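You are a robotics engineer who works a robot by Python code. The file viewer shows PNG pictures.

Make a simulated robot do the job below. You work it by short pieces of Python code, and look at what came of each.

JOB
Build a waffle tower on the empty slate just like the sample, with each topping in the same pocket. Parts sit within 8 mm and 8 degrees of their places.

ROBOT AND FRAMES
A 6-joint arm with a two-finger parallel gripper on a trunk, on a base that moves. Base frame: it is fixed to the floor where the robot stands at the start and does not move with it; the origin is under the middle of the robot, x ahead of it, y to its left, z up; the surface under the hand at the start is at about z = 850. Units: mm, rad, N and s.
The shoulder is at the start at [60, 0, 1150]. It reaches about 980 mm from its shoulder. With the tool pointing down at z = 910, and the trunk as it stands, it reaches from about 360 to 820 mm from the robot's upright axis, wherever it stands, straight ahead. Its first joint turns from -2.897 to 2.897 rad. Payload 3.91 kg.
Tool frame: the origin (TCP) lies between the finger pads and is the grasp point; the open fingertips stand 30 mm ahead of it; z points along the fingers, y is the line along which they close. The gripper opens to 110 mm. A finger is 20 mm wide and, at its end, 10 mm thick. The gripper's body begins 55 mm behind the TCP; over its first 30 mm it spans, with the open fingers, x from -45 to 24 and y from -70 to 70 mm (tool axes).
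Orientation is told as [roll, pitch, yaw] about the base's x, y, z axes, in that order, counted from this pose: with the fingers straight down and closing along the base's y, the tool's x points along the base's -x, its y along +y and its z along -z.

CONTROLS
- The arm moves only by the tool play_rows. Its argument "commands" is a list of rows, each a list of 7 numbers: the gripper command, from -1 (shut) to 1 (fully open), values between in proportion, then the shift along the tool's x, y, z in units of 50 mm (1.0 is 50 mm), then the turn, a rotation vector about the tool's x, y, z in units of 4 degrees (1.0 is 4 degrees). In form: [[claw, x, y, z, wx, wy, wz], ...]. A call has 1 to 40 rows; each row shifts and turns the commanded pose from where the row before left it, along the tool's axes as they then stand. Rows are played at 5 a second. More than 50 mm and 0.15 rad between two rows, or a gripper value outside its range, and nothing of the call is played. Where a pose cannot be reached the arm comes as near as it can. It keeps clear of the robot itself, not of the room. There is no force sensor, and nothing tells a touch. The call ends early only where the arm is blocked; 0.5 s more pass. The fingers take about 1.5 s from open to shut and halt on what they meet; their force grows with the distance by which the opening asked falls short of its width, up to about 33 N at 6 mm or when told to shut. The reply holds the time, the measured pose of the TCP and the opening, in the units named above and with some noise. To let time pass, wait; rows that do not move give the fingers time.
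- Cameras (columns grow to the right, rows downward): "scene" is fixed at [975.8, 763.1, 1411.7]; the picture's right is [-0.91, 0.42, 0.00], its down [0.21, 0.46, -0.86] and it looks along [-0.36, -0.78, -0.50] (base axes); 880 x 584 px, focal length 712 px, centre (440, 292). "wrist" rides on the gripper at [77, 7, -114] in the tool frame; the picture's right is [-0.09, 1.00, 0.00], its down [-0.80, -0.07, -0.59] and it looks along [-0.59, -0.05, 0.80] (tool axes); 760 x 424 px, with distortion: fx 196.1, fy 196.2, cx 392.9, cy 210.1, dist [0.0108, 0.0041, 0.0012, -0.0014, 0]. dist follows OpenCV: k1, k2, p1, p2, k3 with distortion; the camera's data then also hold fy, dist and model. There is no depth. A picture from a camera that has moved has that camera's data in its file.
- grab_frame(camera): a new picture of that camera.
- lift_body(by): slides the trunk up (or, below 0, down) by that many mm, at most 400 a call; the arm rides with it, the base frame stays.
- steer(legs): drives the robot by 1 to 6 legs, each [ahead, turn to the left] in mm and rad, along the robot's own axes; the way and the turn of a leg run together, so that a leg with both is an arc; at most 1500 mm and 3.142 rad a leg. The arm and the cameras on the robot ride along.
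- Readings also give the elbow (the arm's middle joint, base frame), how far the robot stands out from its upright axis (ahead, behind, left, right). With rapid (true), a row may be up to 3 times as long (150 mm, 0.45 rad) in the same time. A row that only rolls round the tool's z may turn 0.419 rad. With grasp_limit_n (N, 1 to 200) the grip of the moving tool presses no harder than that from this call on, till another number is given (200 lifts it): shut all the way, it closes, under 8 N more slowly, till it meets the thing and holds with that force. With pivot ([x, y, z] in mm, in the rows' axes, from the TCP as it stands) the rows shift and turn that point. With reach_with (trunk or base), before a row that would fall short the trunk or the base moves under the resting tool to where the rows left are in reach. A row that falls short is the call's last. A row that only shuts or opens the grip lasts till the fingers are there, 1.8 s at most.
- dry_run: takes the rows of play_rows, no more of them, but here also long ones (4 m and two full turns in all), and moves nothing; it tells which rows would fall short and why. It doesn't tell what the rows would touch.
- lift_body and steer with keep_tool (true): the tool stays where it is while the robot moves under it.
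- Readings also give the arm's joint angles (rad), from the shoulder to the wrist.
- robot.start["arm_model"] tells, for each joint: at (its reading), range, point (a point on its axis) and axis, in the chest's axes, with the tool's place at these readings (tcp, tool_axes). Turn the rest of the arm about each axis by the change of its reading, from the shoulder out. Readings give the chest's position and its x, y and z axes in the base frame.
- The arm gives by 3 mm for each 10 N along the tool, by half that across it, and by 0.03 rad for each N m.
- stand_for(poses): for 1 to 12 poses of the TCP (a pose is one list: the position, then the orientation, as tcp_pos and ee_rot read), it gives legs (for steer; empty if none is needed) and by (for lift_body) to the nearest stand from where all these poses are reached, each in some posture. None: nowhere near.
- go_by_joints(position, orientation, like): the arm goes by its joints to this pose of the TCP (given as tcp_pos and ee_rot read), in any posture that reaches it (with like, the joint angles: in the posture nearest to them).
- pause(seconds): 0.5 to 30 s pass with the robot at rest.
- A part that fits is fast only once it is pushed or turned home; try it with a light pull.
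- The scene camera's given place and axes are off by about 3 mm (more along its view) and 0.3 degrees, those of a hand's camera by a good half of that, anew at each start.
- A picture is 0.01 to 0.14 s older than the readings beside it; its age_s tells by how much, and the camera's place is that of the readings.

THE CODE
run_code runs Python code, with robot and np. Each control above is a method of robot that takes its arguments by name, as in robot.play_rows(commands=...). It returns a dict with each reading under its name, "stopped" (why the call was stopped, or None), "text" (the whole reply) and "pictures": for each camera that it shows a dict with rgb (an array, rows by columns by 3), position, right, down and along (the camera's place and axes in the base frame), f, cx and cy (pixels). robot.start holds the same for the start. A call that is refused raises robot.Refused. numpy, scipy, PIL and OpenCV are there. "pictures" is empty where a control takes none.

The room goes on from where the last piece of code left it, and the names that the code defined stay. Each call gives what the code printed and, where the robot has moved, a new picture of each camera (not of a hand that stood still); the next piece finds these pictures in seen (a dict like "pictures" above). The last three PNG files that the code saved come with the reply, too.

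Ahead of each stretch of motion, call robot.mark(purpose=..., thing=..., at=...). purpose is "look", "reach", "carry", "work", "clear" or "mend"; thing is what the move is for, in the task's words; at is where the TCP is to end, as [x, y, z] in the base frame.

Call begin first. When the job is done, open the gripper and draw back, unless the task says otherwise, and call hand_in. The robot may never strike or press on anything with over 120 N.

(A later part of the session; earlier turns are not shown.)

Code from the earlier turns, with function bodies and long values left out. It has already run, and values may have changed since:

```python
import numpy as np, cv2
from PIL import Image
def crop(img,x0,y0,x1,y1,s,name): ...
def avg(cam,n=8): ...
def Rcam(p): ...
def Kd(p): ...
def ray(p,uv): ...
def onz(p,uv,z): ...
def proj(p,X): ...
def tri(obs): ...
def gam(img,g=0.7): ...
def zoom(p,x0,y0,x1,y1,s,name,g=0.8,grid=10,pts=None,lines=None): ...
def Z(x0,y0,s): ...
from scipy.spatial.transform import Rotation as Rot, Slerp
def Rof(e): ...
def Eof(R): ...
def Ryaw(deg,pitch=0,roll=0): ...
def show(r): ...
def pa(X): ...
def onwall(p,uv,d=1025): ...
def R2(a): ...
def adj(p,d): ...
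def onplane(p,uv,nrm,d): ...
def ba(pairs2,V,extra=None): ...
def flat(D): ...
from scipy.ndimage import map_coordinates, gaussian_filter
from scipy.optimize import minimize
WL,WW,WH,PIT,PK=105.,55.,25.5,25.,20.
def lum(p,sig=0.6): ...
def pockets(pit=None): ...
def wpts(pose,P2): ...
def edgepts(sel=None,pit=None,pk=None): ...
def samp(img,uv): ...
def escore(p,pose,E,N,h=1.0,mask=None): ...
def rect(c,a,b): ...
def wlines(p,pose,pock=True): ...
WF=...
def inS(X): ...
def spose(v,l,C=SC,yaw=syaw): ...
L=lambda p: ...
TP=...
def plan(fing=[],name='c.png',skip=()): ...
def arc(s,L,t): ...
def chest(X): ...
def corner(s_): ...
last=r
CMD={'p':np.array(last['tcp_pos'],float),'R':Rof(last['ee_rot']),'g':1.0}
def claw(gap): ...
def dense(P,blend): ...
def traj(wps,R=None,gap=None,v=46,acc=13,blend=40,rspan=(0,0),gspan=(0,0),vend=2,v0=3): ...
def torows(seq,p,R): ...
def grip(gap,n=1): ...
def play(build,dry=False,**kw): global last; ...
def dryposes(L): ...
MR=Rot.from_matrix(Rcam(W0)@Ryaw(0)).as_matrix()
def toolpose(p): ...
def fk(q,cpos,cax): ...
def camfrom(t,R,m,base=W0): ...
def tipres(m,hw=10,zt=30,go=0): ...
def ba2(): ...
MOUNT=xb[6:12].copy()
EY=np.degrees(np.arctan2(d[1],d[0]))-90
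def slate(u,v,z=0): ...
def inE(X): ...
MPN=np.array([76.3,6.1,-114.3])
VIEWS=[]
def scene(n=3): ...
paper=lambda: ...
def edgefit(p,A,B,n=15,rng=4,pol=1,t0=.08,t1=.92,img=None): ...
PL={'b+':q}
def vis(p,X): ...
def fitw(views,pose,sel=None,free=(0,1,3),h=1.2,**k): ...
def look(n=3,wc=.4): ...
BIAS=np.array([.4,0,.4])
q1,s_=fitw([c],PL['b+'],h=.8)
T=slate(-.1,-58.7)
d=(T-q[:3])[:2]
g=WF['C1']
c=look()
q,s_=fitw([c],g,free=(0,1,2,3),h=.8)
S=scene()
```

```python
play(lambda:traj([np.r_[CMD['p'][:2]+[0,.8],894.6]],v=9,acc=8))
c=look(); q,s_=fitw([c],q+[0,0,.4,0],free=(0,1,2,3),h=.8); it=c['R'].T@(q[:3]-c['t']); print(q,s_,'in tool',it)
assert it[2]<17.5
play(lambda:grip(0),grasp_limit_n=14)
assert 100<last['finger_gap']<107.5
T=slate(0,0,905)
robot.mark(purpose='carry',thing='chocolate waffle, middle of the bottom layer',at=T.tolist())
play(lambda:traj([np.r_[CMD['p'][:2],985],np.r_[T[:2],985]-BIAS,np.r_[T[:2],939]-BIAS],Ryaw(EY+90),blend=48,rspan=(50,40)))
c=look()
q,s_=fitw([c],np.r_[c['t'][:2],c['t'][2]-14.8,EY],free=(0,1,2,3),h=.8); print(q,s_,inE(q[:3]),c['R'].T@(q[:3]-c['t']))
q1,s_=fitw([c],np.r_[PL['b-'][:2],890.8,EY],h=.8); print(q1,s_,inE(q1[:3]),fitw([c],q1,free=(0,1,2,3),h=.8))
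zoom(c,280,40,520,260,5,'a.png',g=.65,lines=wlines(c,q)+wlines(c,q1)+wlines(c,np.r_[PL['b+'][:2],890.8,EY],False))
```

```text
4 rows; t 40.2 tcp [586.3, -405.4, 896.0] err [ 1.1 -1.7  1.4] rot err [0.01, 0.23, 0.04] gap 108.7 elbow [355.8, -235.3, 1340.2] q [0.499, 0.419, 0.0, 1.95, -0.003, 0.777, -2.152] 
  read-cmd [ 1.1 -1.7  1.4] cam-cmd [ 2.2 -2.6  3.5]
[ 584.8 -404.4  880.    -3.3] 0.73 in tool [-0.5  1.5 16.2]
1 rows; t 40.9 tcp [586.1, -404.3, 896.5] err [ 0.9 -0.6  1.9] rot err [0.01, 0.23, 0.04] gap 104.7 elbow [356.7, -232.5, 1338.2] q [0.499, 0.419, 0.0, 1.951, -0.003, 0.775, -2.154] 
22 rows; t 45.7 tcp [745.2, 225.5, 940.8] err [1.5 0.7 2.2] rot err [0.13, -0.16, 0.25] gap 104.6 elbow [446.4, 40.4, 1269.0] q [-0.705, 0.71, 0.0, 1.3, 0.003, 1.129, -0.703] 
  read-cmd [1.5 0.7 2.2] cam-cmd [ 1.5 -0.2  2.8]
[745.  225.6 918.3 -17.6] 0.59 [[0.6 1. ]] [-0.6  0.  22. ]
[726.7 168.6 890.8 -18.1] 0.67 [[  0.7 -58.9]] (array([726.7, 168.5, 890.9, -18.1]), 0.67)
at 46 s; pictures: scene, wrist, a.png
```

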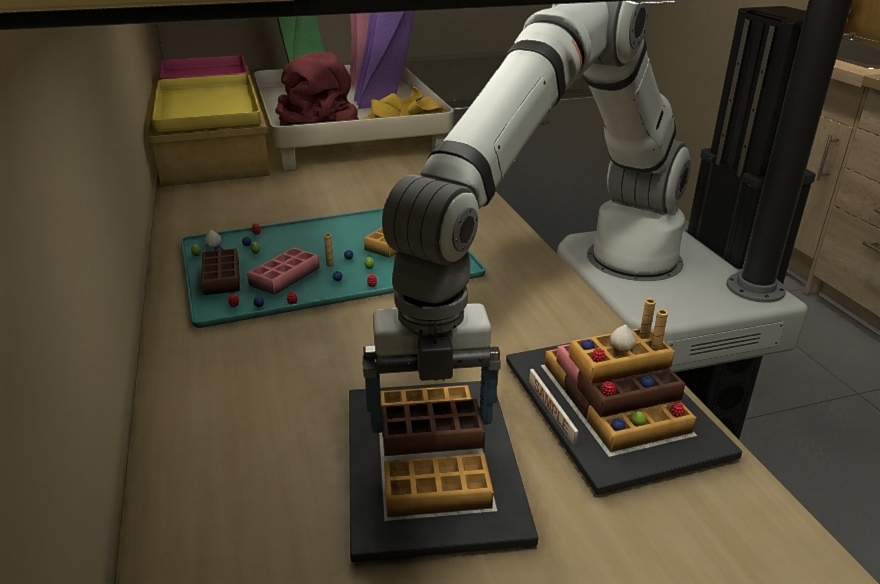

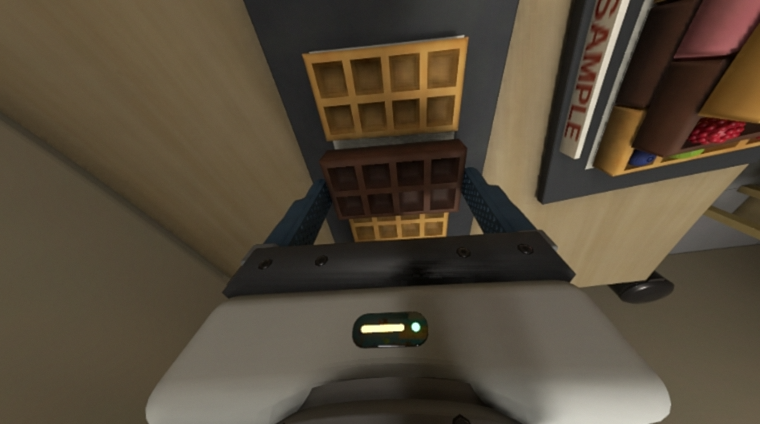

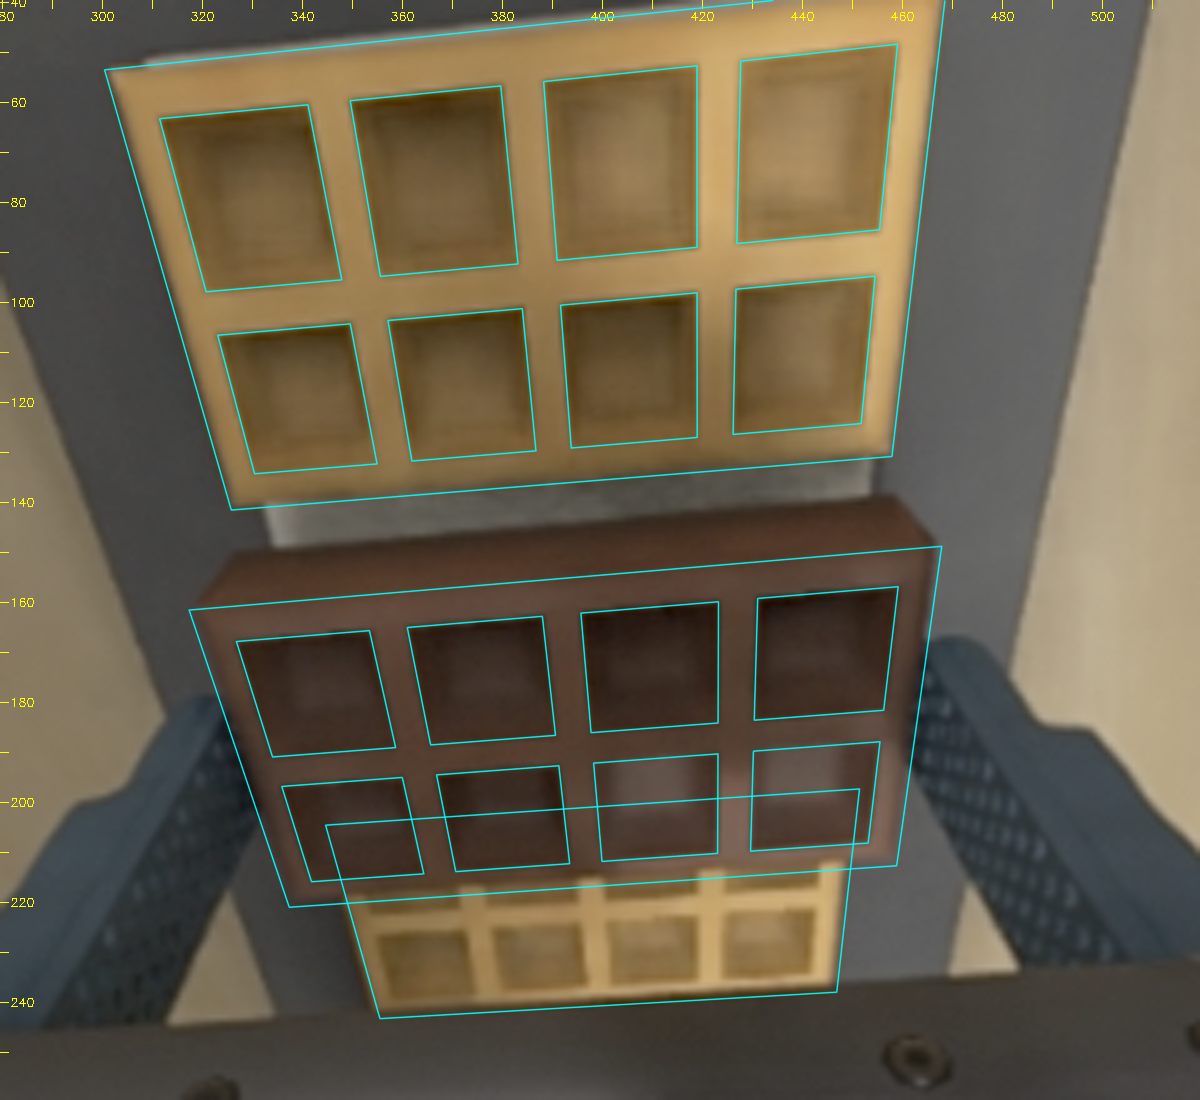

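```python
def fit6(p,pose,sel=None,h=.8):
    E,N=edgepts(sel); m=vis(p,wpts(pose,E)); E,N=E[m],N[m]; I=lum(p)
    def pts(x,P2): return np.c_[P2,np.zeros(len(P2))]@(R2(np.radians(pose[3]+x[3]))@Rot.from_euler('xy',np.radians(x[4:6])).as_matrix()).T+pose[:3]+x[:3]
    f=lambda x:-np.tanh((samp(I,proj(p,pts(x,E+N*h)))-samp(I,proj(p,pts(x,E-N*h))))*2).mean()
    x=np.zeros(6)
    for st in(1.5,.7,.3): x=minimize(f,x,method='Nelder-Mead',options=dict(initial_simplex=x+np.r_[np.zeros((1,6)),np.eye(6)*st],xatol=.01,fatol=1e-6,maxiter=3000)).x
    return np.r_[pose+x[:4],x[4:]],round(float(-f(x)),2)
print(fit6(c,q),fit6(c,q1))
S=scene(); print(fitw([S],q),fitw([S],q,free=(0,2,3)))
zoom(S,355,370,515,530,7,'a.png',g=.6,lines=wlines(S,q,False)+[proj(S,wpts(q,rect(0,WL,WW))-[0,0,25.3])])
```

```text
(array([745. , 225.5, 918.4, -17.6,   0. ,   0.1]), 0.59) (array([726.6, 168.6, 890.8, -18.2,   0. ,  -0.3]), 0.67)
(array([744.3, 226.3, 918.3, -17.7]), 0.9) (array([743.9, 225.6, 917.7, -17.7]), 0.9)
at 46 s; pictures: a.png
```

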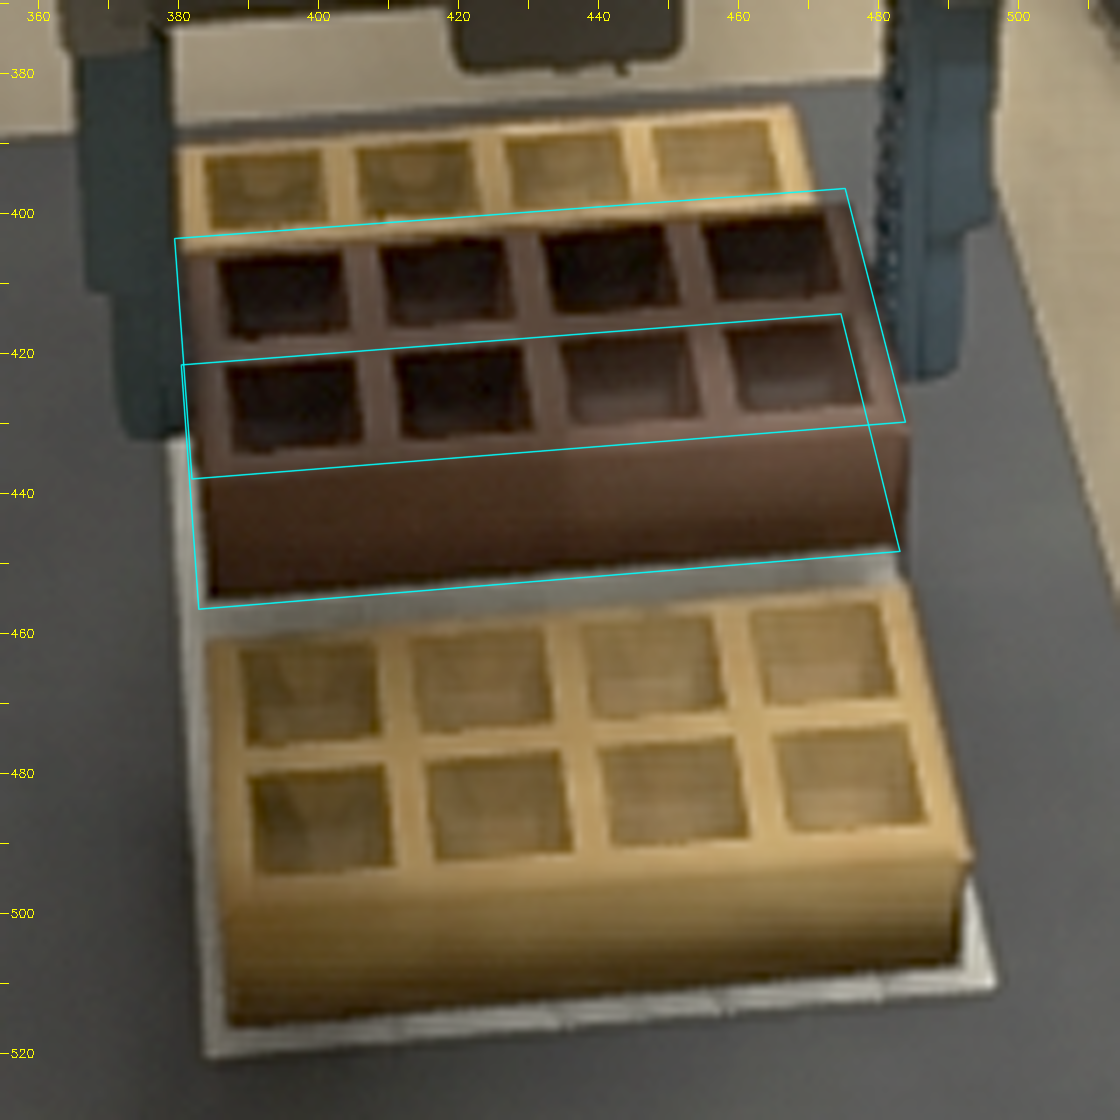

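```python
d=(slate(.6,-.5)-q[:3])[:2]; z0=CMD['p'][2]
play(lambda:traj([np.r_[CMD['p'][:2]+d,z0-4],np.r_[CMD['p'][:2]+d,z0-28]],Ryaw(EY+90-.45),v=9,acc=6,blend=3,rspan=(0,18))+grip(110,2))
BIAS=np.array([1.2,0,1.8])
c=look(); q,s_=fitw([c],np.r_[slate(0,0)[:2],890.8,EY],free=(0,1,2,3),h=.8); print(q,s_,inE(q[:3]),c['R'].T@(q[:3]-c['t'])); PL['b0']=q
q1,s_=fitw([c],np.r_[PL['b-'][:2],890.8,EY],free=(0,1,2,3),h=.8); print(q1,s_,inE(q1[:3]))
# tray rim near the raspberries
print(onz(VIEWS[3],[(478,60),(470,150)],860))
zoom(VIEWS[6],0,140,240,290,5,'a.png',g=.6)
zoom(VIEWS[3],150,0,500,200,4,'b.png',g=.6)
```

```text
7 rows; t 47.5 tcp [743.8, 222.9, 913.4] err [ 0.5 -0.5  2.8] rot err [0.27, 0.09, 0.24] gap 109.9 elbow [450.9, 41.0, 1262.3] q [-0.702, 0.733, 0.0, 1.339, 0.003, 1.07, -0.698] 
  read-cmd [ 0.5 -0.5  2.8] cam-cmd [-0.6 -1.6  3.2]
[743.7 223.3 891.9 -18.1] 0.52 [[ 0.  -1.6]] [-0.4  0.2 21.3]
[726.1 169.1 891.9 -18.1] 0.74 [[ -0.  -58.6]]
[[ 507.5 -132.9  860. ]
 [ 561.3 -135.8  860. ]]
at 48 s; pictures: scene, wrist, a.png, b.png
```

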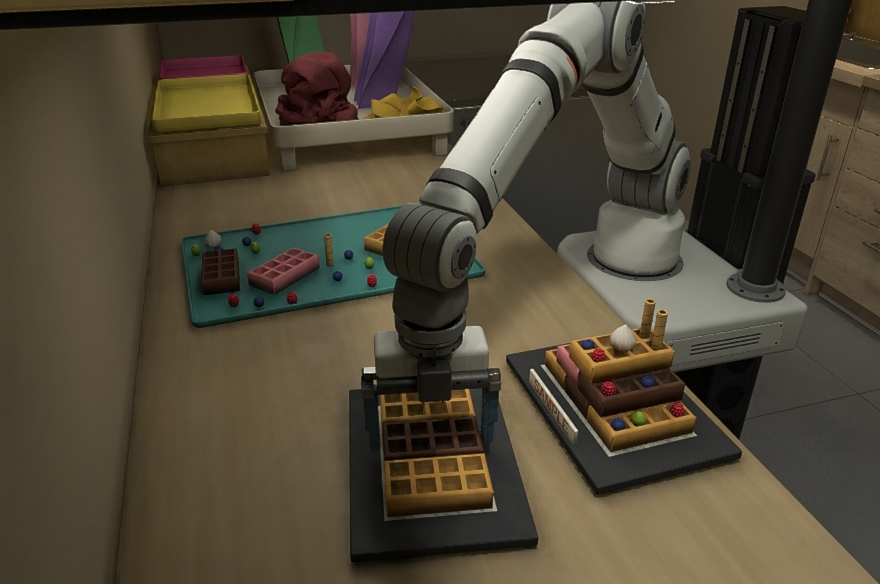

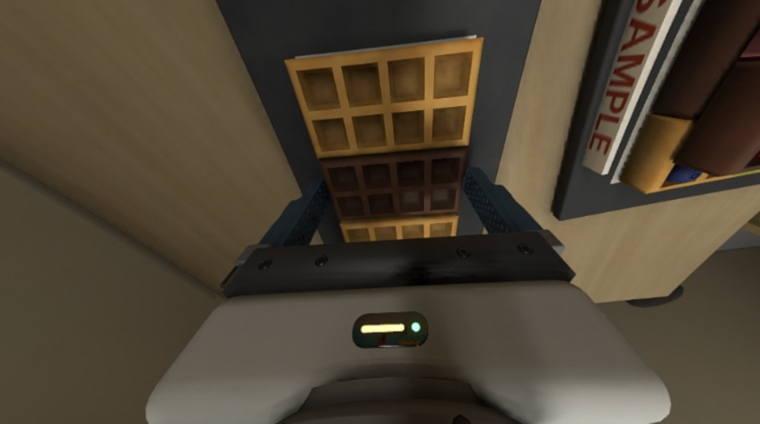

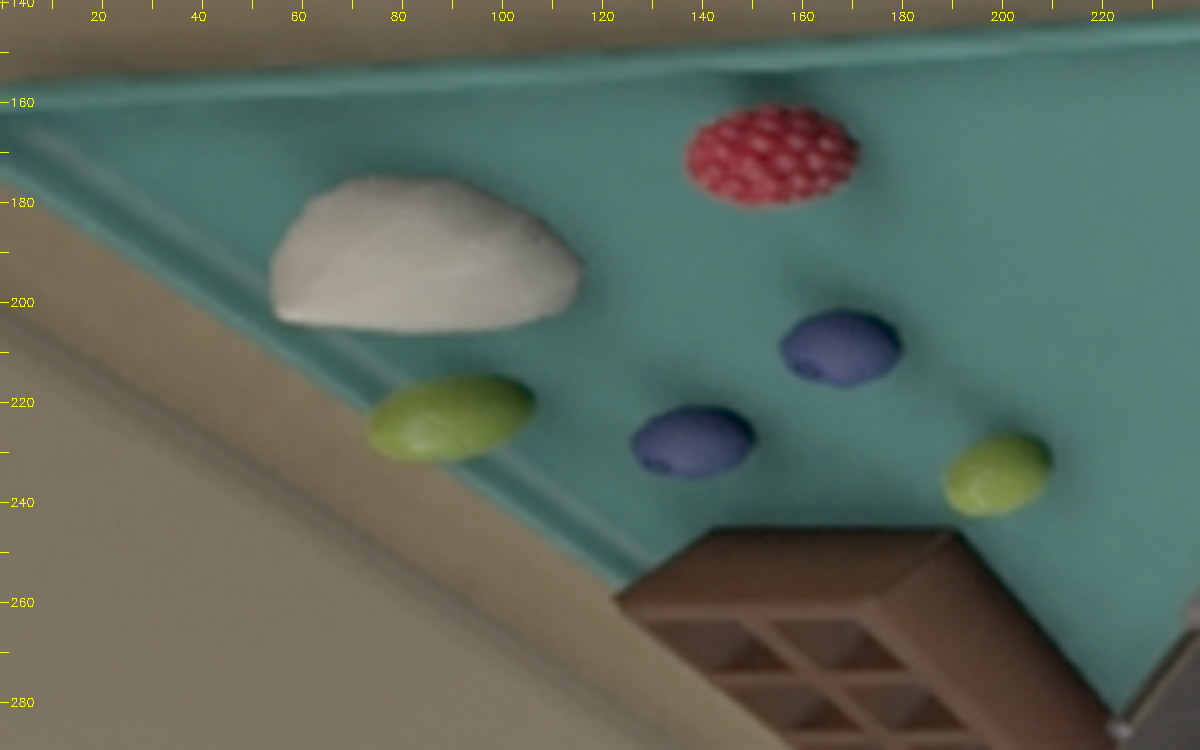

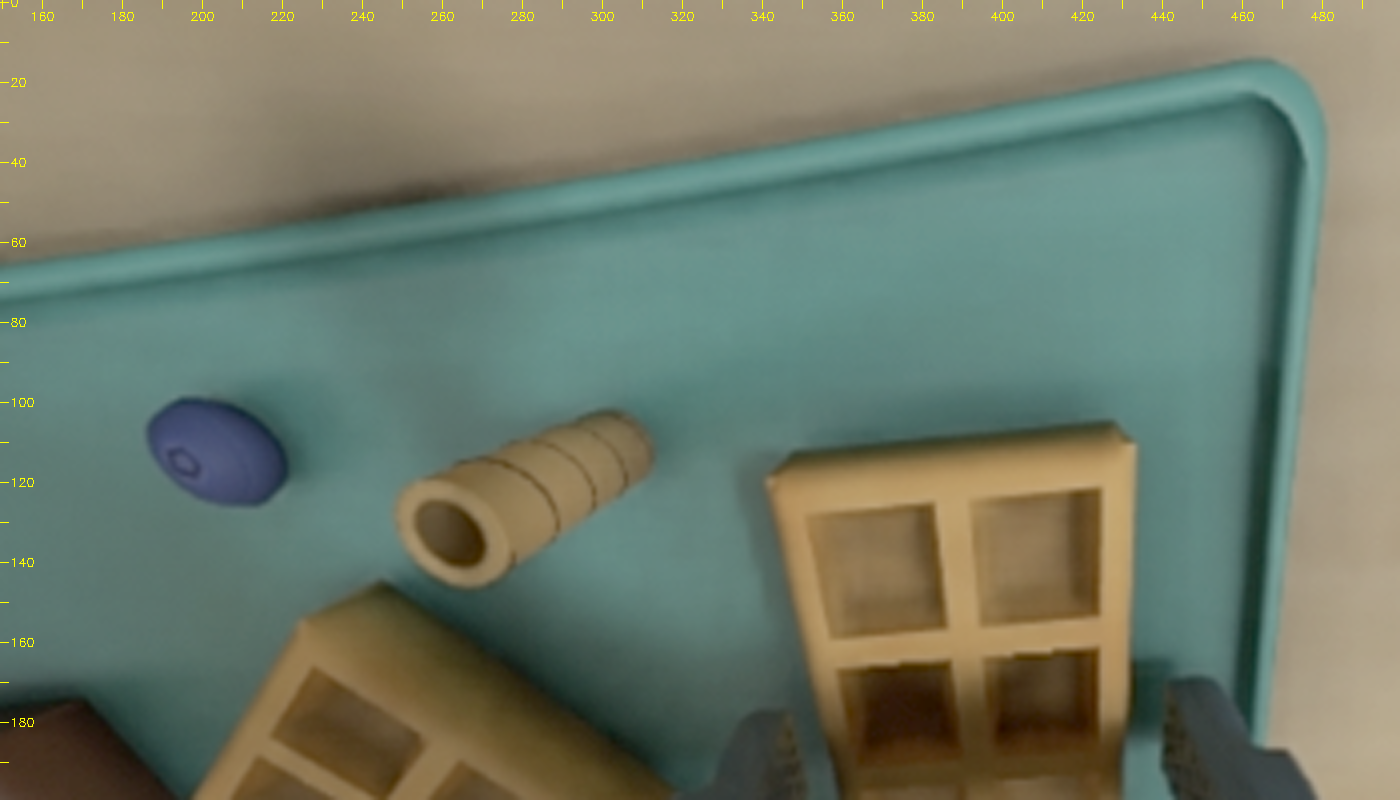

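```python
def chroma(img,kind):
    f=gaussian_filter(img.astype(float),(.6,.6,0))+6; R_,G_,B_=f[...,0],f[...,1],f[...,2]
    return {'r':np.log(R_/G_),'b':np.log(B_/G_),'g':np.log(G_/B_)}[kind]
def berry(c,X,kind,rad=8.3,ch=None,dbg=None):
    X=np.array(X,float); v=X-c['position']; dist=np.linalg.norm(v); v/=dist
    e1=np.cross(v,[0,0,1.]); e1/=np.linalg.norm(e1); e2=np.cross(v,e1)
    s=np.arange(-20,20.01,.2); A,B=np.meshgrid(s,s); uv=proj(c,(X+A.reshape(-1,1)*e1+B.reshape(-1,1)*e2)).reshape(len(s),len(s),2).astype(np.float32)
    patch=cv2.remap(c['rgb'],uv[...,0],uv[...,1],cv2.INTER_CUBIC)
    C=cv2.remap((chroma(c['rgb'],kind) if ch is None else ch).astype(np.float32),uv[...,0],uv[...,1],cv2.INTER_LINEAR); rr=np.hypot(A,B)
    th=.5*(np.median(C[rr<4.5])+np.median(C[(rr>13)&(rr<18)])); m=cv2.morphologyEx((C>th).astype(np.uint8),cv2.MORPH_OPEN,cv2.getStructuringElement(cv2.MORPH_ELLIPSE,(21,21)))
    cs=cv2.findContours(m,cv2.RETR_EXTERNAL,cv2.CHAIN_APPROX_NONE)[0]; k=max(cs,key=lambda k:cv2.pointPolygonTest(k,(100,100),True))
    (x,y),(w,h),an=cv2.fitEllipse(k); Y=X+(x-100)*.2*e1+(y-100)*.2*e2; d=Y-c['position']; Y=c['position']+d*(X[2]-c['position'][2])/d[2]
    if dbg:
        o=np.ascontiguousarray(gam(patch,.65)); cv2.ellipse(o,((x,y),(w,h),an),(255,255,0),1); Image.fromarray(cv2.resize(o,None,fx=2,fy=2)).save(dbg)
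    return Y,(round(w*.2,1),round(h*.2,1))
LEFT=['P','G2','C2']
def anchor(c,refs,upd=True):
    """shift the view so that known waffles lie where they are; returns the corrected view"""
    global BIAS
    o=[];w=[]
    for q0 in refs:
        E,_=edgepts(); n=vis(c,wpts(q0,E)).mean(); dist=np.linalg.norm(q0[:3]-c['position'])
        if n<.4 or dist>300: continue
        q,s_=fitw([c],q0,free=(0,1,2,3),h=.9)
        if s_>.35 and np.linalg.norm(q[:3]-q0[:3])<6: o.append(q0[:3]-q[:3]); w.append(n**2*(160/dist)**4); print('   ref',(q0-q).round(1),s_,round(n,2),int(dist))
    d=np.zeros(3) if not o else (np.array(o)*np.array(w)[:,None]).sum(0)/(sum(w)+.12)
    c=dict(c,position=c['position']+d,t=c['t']+d)
    if upd: BIAS=c['t']-CMD['p']
    print('   bias',c['t']-CMD['p'])
    return c
def goberry(name,yaw,zt=965,gap=32,label=None,rise=None):
    X=TP[name]; robot.mark(purpose='reach',thing=label or {'r':'raspberry','b':'blueberry','g':'green grape'}[name[0]],at=[X[0],X[1],X[2]+25])
    up=zt-CMD['p'][2]
    play(lambda:traj([np.r_[CMD['p'][:2],zt],np.r_[X[:2],zt]-BIAS,X+[0,0,40]-BIAS],Ryaw(yaw),gap=gap,blend=[min(45,up-(rise or 16)),45],rspan=(25,25),gspan=(30,45)))
    c=anchor(look(),[WF[k] for k in LEFT]); Y,sz=berry(c,X,name[0],dbg='a.png'); print(name,Y,Y-X,sz)
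    return c,Y
PL['b0']=np.r_[slate(0,-1.5,890.8),-18.1]; PL['b-']=np.r_[slate(0,-58.6,890.8),-18.1]; PL['b+']=np.r_[slate(0,58.2,890.8),-18.1]
BIAS=np.array([.5,-.8,1.7])
c,Y=goberry('rD',86)
```

```text
16 rows; t 51.2 tcp [670.6, -171.9, 904.6] err [-0.4 -2.1  2.2] rot err [0.06, -0.0, 0.17] gap 46.1 elbow [387.5, -136.2, 1344.9] q [-0.026, 0.389, 0.0, 1.974, 0.0, 0.778, -1.623] 
  read-cmd [-0.4 -2.1  2.2] cam-cmd [ 0.1 -2.6  2. ]
   ref [ 1.1 -0.3 -1.2  0.1] 0.66 0.94 186
   bias [ 1. -2.  1.]
rD [ 672.  -171.2  864.1] [ 0.5 -0.6  0. ] (14.1, 17.2)
at 52 s; pictures: scene, wrist, a.png
```

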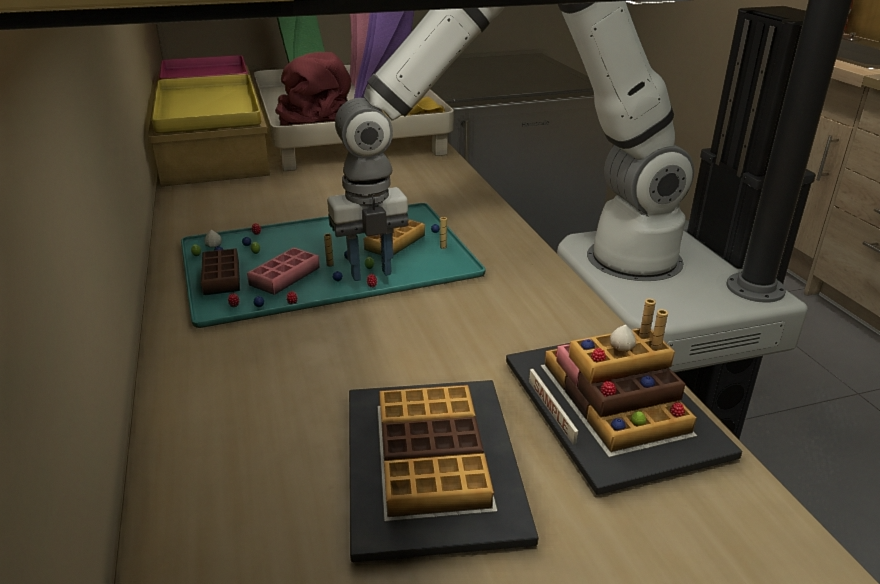

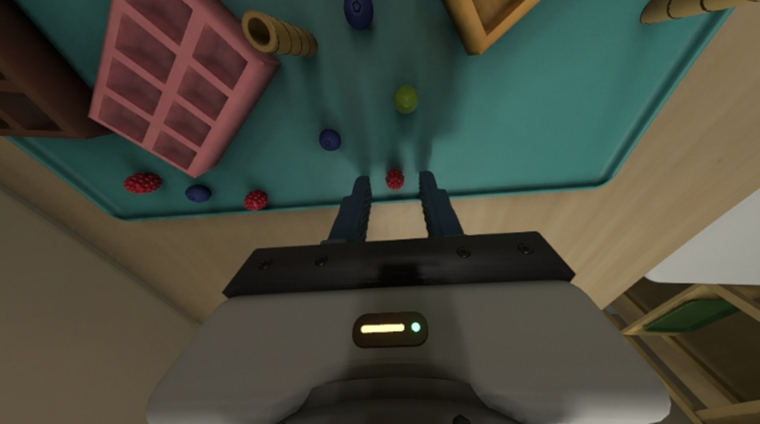

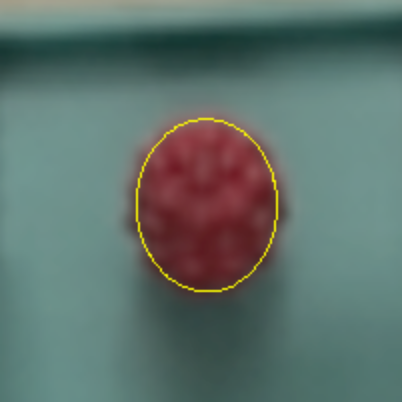

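```python
HOLD={}
def take(name,Y,dz=25,force=8,lo=10,hi=19):
    play(lambda:traj([Y+[0,0,dz]-BIAS],v=9,acc=8)+grip(0,2),grasp_limit_n=force)
    c=look(wc=.7); assert lo<last['finger_gap']<hi, 'gap'
    HOLD.update(name=name,dz=dz)
    return c
def pocket(w,i,j):
    return wpts(PL[w],pockets()[(i,j)])[0]
def carry(w,i,j,yaw,zt=968,refs=None,label=None,hover=13,vias=None):
    X=pocket(w,i,j); T=X+[0,0,30.7]; HOLD.update(X=X,w=w,ij=(i,j))
    robot.mark(purpose='carry',thing=label or {'r':'raspberry','b':'blueberry','g':'green grape'}[HOLD['name'][0]],at=T.tolist())
    dn=zt-T[2]-hover
    play(lambda:traj([np.r_[CMD['p'][:2],zt],np.r_[X[:2],zt]-BIAS,T+[0,0,hover]-BIAS],Ryaw(yaw),blend=[50,max(dn-4,20)],rspan=(35,20)))
    c=anchor(look(),[PL[k] for k in (refs or [w])])
    Y,sz=berry(c,c['t']+c['R']@[0,0,HOLD['dz']],HOLD['name'][0],dbg='a.png'); print('held',c['R'].T@(Y-c['t']),sz,'off pocket',(Y-X)[:2])
    zoom(c,320,110,480,245,6,'b.png',g=.65,lines=wlines(c,PL[w]),pts=proj(c,[X]))
    return c,Y
c=take('rD',Y)
zoom(c,350,150,440,230,8,'c.png',g=.6)
c,Y=carry('b+',0,1,72,refs=['b+','b0'])
```

```text
5 rows; t 54.6 tcp [672.2, -170.0, 890.0] err [ 1.2 -0.9  1.8] rot err [0.06, 0.11, 0.17] gap 16.1 elbow [397.1, -138.4, 1342.1] q [-0.03, 0.414, 0.0, 1.983, 0.0, 0.75, -1.621] 
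  read-cmd [ 1.2 -0.9  1.8] cam-cmd [ 0.7 -0.9  2.7]
18 rows; t 58.6 tcp [728.7, 306.0, 935.4] err [-0.6  0.3  1.9] rot err [-0.22, -0.11, -0.09] gap 16.1 elbow [447.0, 84.5, 1237.2] q [-0.82, 0.813, 0.0, 1.121, -0.003, 1.21, -0.579] 
  read-cmd [-0.6  0.3  1.9] cam-cmd [ 0.3 -0.5  3.3]
   ref [ 0.2  1.8 -0.7  0.1] 0.62 0.89 173
   ref [ 0.2  1.1 -0.3  0.2] 0.79 1.0 161
   bias [0.5 0.4 1.6]
held [ 1.  -0.3 25. ] (15.8, 17.9) off pocket [-0.5  1.2]
at 59 s; pictures: scene, wrist, c.png, a.png, b.png
```

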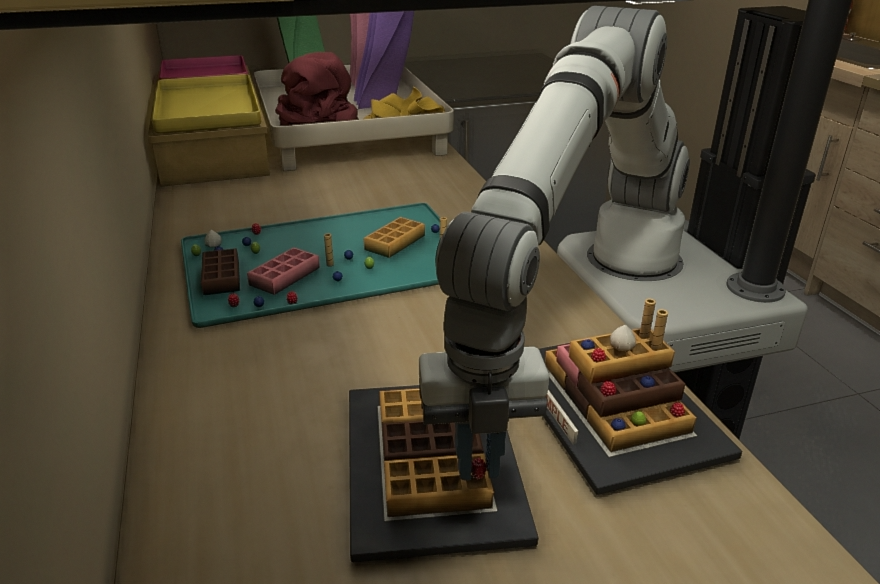

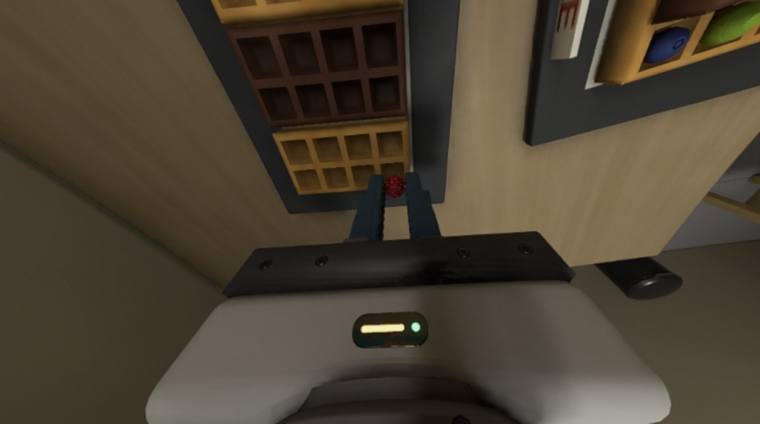

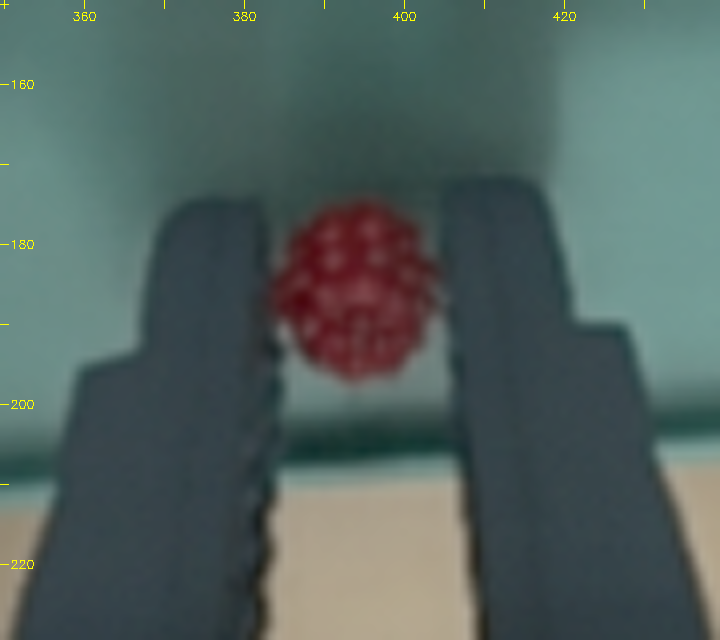

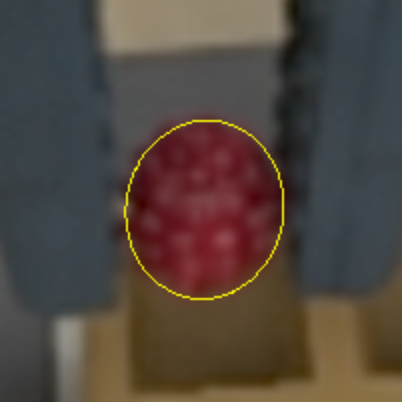

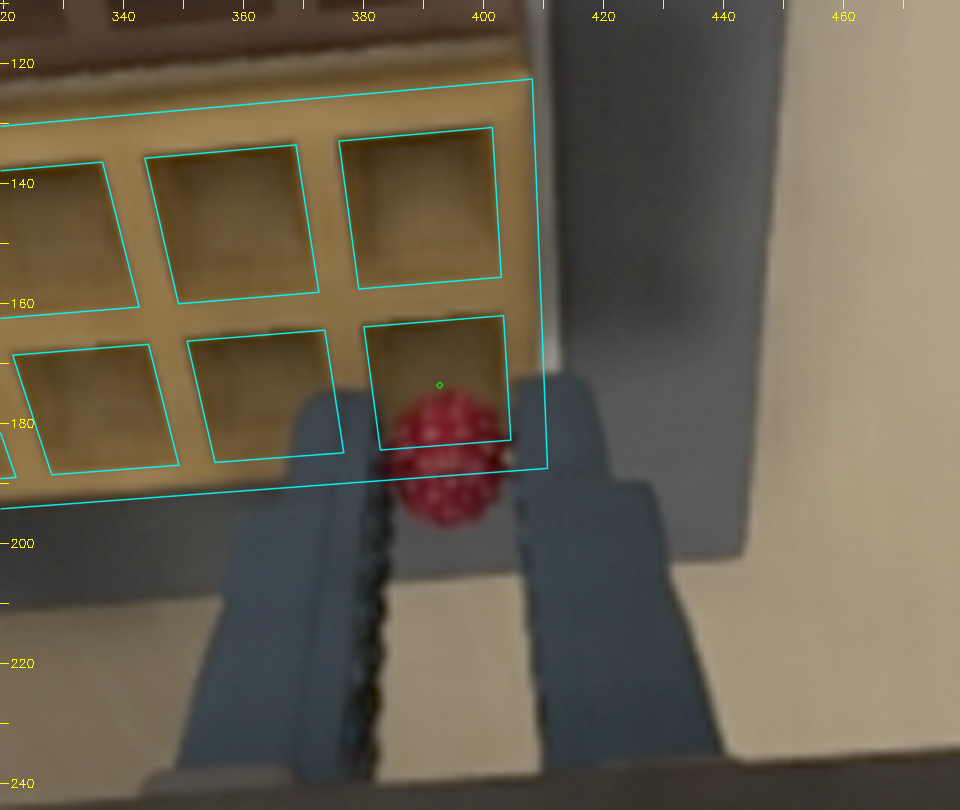

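```python
def put(c,Y,opn=24,dz=30.5):
    X=HOLD['X']; d=(X-Y)[:2]; assert np.linalg.norm(d)<6
    play(lambda:traj([np.r_[CMD['p'][:2]+d,X[2]+dz-BIAS[2]]],v=8,acc=7)+grip(opn,2))
    c=look(wc=.8); Y,sz=berry(c,X+[0,0,1.5],HOLD['name'][0]); print('placed off',(Y-X)[:2],sz)
    zoom(c,340,130,450,225,7,'c.png',g=.6,lines=wlines(c,PL[HOLD['w']]))
    robot.mark(purpose='clear',thing='topping in its pocket',at=(CMD['p']+[0,0,40]).tolist())
    assert np.linalg.norm((Y-X)[:2])<5
put(c,Y)
c,Y=goberry('rC',86,gap=30)
```

```text
5 rows; t 59.8 tcp [729.4, 303.4, 922.1] err [-0.4 -1.1  2.4] rot err [-0.22, -0.11, -0.09] gap 24.1 elbow [450.0, 86.6, 1241.1] q [-0.817, 0.822, 0.0, 1.145, -0.003, 1.176, -0.583] 
  read-cmd [-0.4 -1.1  2.4] cam-cmd [ 0.4 -2.   3.5]
placed off [ 0.1 -0.7] (15.1, 17.2)
18 rows; t 63.8 tcp [799.8, -170.0, 904.2] err [ 1.1 -0.1  1.5] rot err [0.24, 0.1, -0.29] gap 29.9 elbow [473.1, -142.4, 1286.9] q [-0.052, 0.653, 0.0, 1.511, 0.003, 0.977, -1.593] 
  read-cmd [ 1.1 -0.1  1.5] cam-cmd [ 1.  -2.4  3.2]
   ref [ 1.1 -0.5 -0.4  0.1] 0.75 0.75 134
   bias [ 1.8 -1.1  1.7]
rC [ 799.2 -169.1  864.3] [-0.   0.4  0. ] (14.9, 17.9)
at 64 s; pictures: scene, wrist, c.png, a.png
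```

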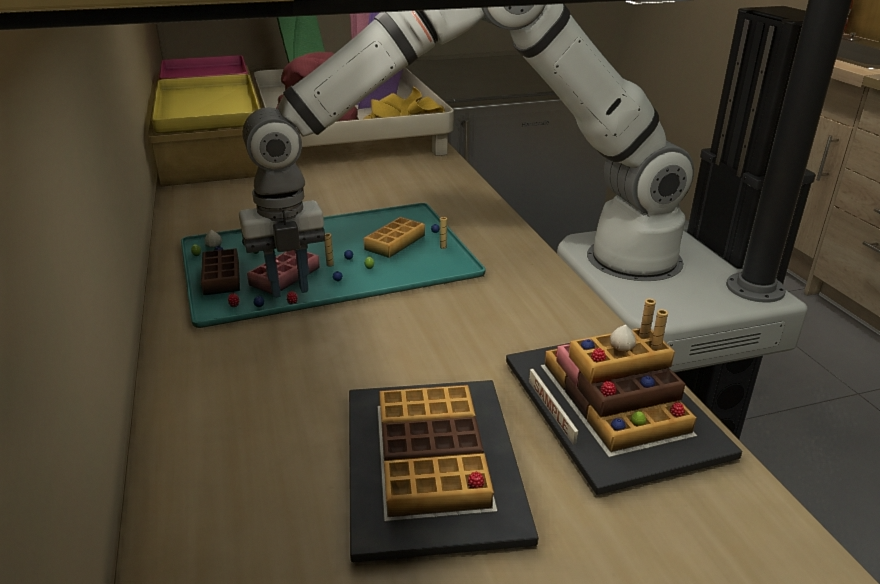

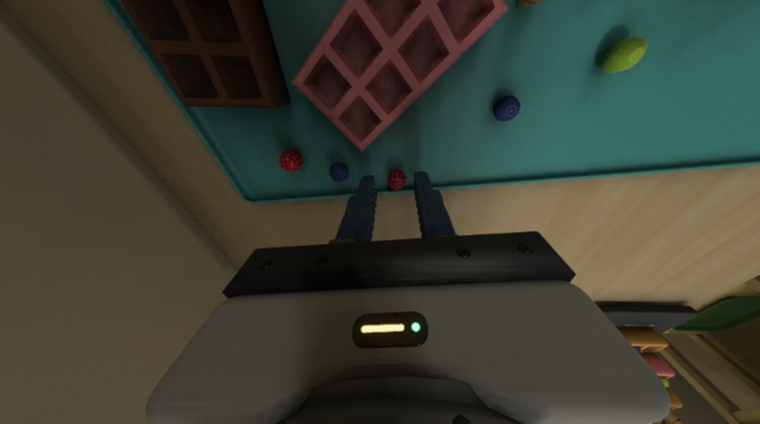

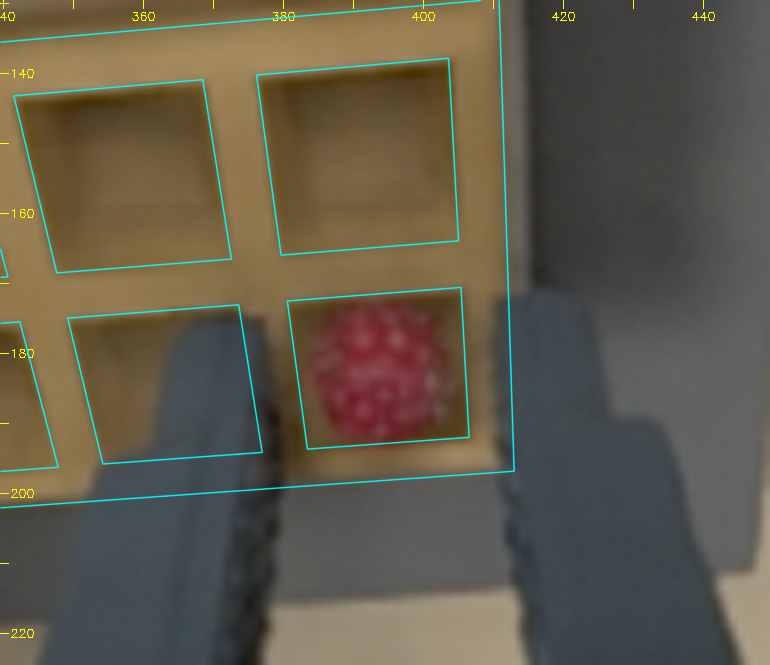

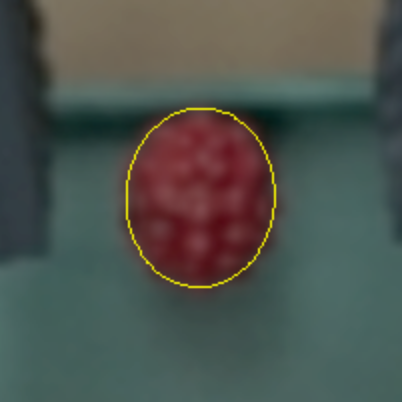

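```python
take('rC',Y)
c,Y=carry('b-',3,0,72)
put(c,Y)
c,Y=goberry('bD',72,gap=30)
```

```text
5 rows; t 66.2 tcp [798.6, -168.7, 889.0] err [ 1.2 -0.7  1.4] rot err [0.24, 0.1, -0.29] gap 16.2 elbow [477.6, -139.1, 1281.7] q [-0.056, 0.668, 0.0, 1.531, 0.003, 0.944, -1.59] 
  read-cmd [ 1.2 -0.7  1.4] cam-cmd [-0.1 -1.1  4.2]
14 rows; t 69.4 tcp [758.1, 146.6, 935.4] err [ 2.1 -0.   2.6] rot err [0.02, 0.05, 0.31] gap 16.2 elbow [446.8, 2.2, 1284.9] q [-0.585, 0.651, 0.0, 1.424, 0.002, 1.068, -0.824] 
  read-cmd [ 2.1 -0.   2.6] cam-cmd [ 0.4 -1.   2.6]
   ref [-0.2  1.  -0.8 -0.1] 0.57 0.68 181
   bias [ 1.4 -0.1  1.7]
held [ 0.4 -0.  25. ] (15.5, 17.1) off pocket [-0.6  0.6]
5 rows; t 70.7 tcp [756.7, 145.0, 922.3] err [ 0.1 -1.   2.7] rot err [0.04, 0.11, -0.04] gap 24.3 elbow [448.4, 0.6, 1281.4] q [-0.585, 0.663, 0.0, 1.438, 0.002, 1.042, -0.819] 
  read-cmd [ 0.1 -1.   2.7] cam-cmd [ 0.4 -1.6  4.2]
placed off [ 1.  -1.7] (14.3, 16.5)
15 rows; t 74.0 tcp [715.8, -211.9, 903.5] err [ 1.7 -1.8  2.9] rot err [-0.09, -0.09, -0.09] gap 29.1 elbow [418.2, -156.5, 1325.8] q [0.038, 0.487, 0.0, 1.812, 0.0, 0.841, -1.44] 
  read-cmd [ 1.7 -1.8  2.9] cam-cmd [ 1.1 -2.3  3. ]
   ref [0.7 0.2 0.3 0.1] 0.65 1.0 171
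   ref [ 1.1 -0.4  0.1  0. ] 0.57 1.0 238
   bias [ 2.1 -1.2  2.6]
bD [ 715.7 -210.6  862.3] [ 0.3 -0.3  0. ] (14.2, 15.4)
at 74 s; pictures: scene, wrist, b.png, c.png, a.png
```

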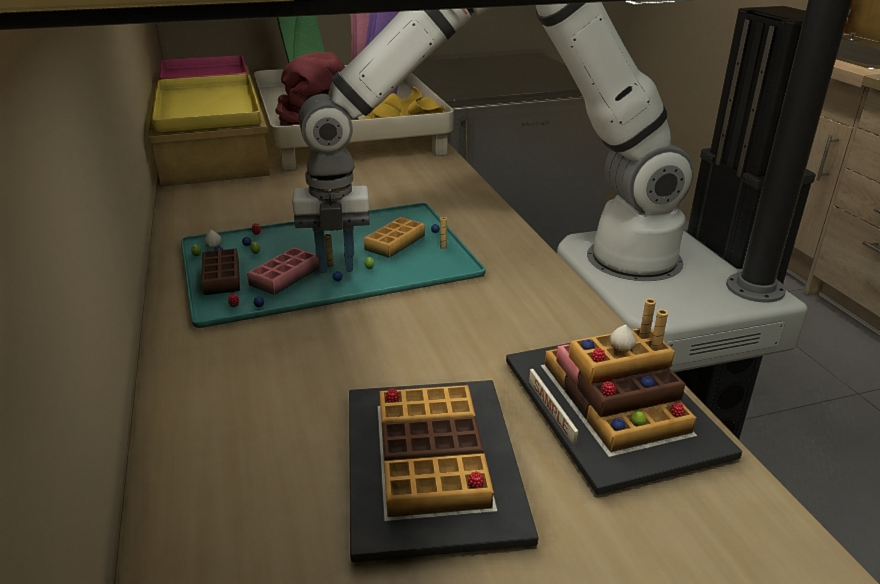

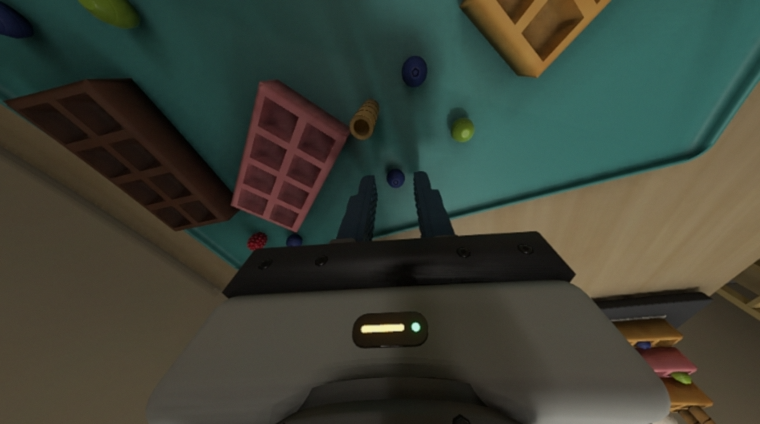

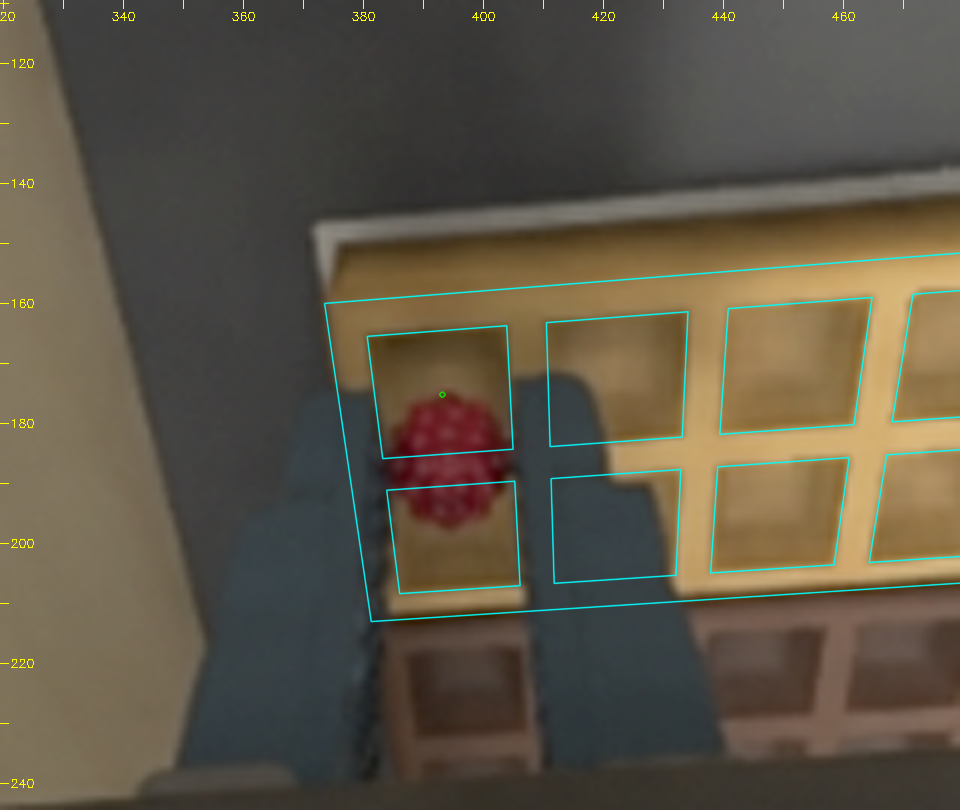

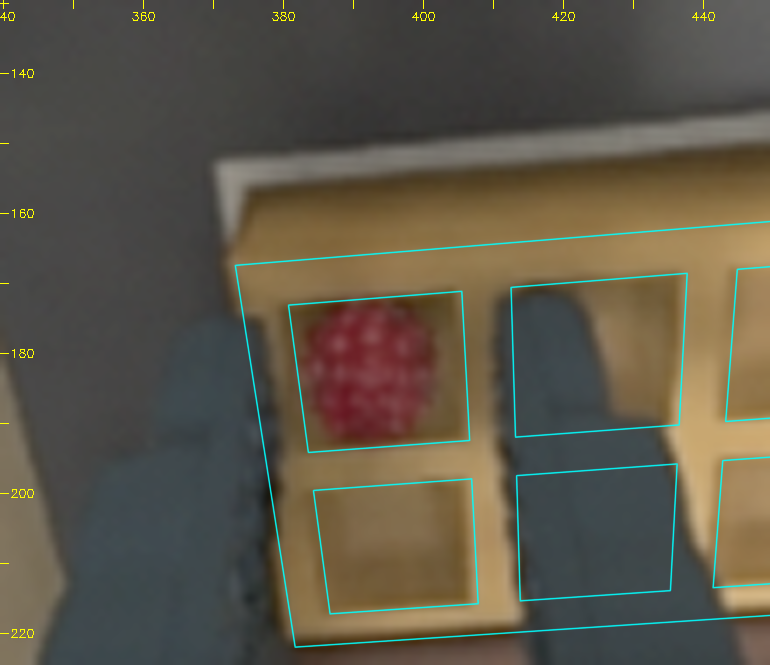

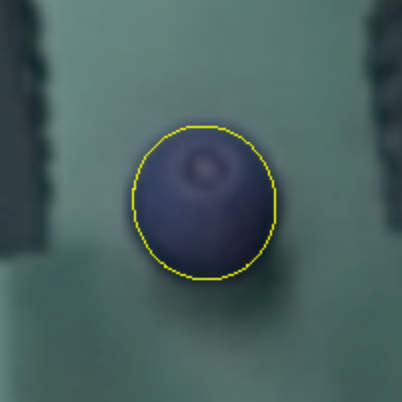

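```python
def chroma(img,kind):
    f=gaussian_filter(img.astype(float),(.6,.6,0))+6; R_,G_,B_=f[...,0],f[...,1],f[...,2]
    return {'r':np.clip(np.log(R_/G_),.15,None),'b':np.clip(np.log(B_/G_),0.03,None),'g':np.clip(np.minimum(np.log(G_/R_)+.3,np.log(G_/B_)-.4),0,None)}[kind]
take('bD',Y,dz=25.3)
c,Y=carry('b-',1,0,72)
```

```text
5 rows; t 76.6 tcp [714.0, -210.4, 888.7] err [ 0.4 -1.1  3.7] rot err [-0.13, -0.2, -0.09] gap 15.3 elbow [422.1, -154.4, 1323.9] q [0.037, 0.508, 0.0, 1.826, 0.0, 0.805, -1.438] 
  read-cmd [ 0.4 -1.1  3.7] cam-cmd [ 2.  -1.6  3.6]
16 rows; t 80.3 tcp [707.4, 161.1, 934.3] err [-0.8 -1.2  2.4] rot err [-0.09, -0.09, -0.09] gap 15.3 elbow [413.8, 5.0, 1307.3] q [-0.646, 0.564, 0.0, 1.581, -0.002, 0.995, -0.754] 
  read-cmd [-0.8 -1.2  2.4] cam-cmd [-1.4 -1.6  2.7]
   ref [ 0.4  1.2 -1.6 -0.2] 0.58 0.46 179
   bias [ 0.4 -0.7  1.7]
held [ 0.3 -0.3 25.3] (13.4, 15.1) off pocket [-1.5  0.2]
at 80 s; pictures: scene, wrist, a.png, b.png
```

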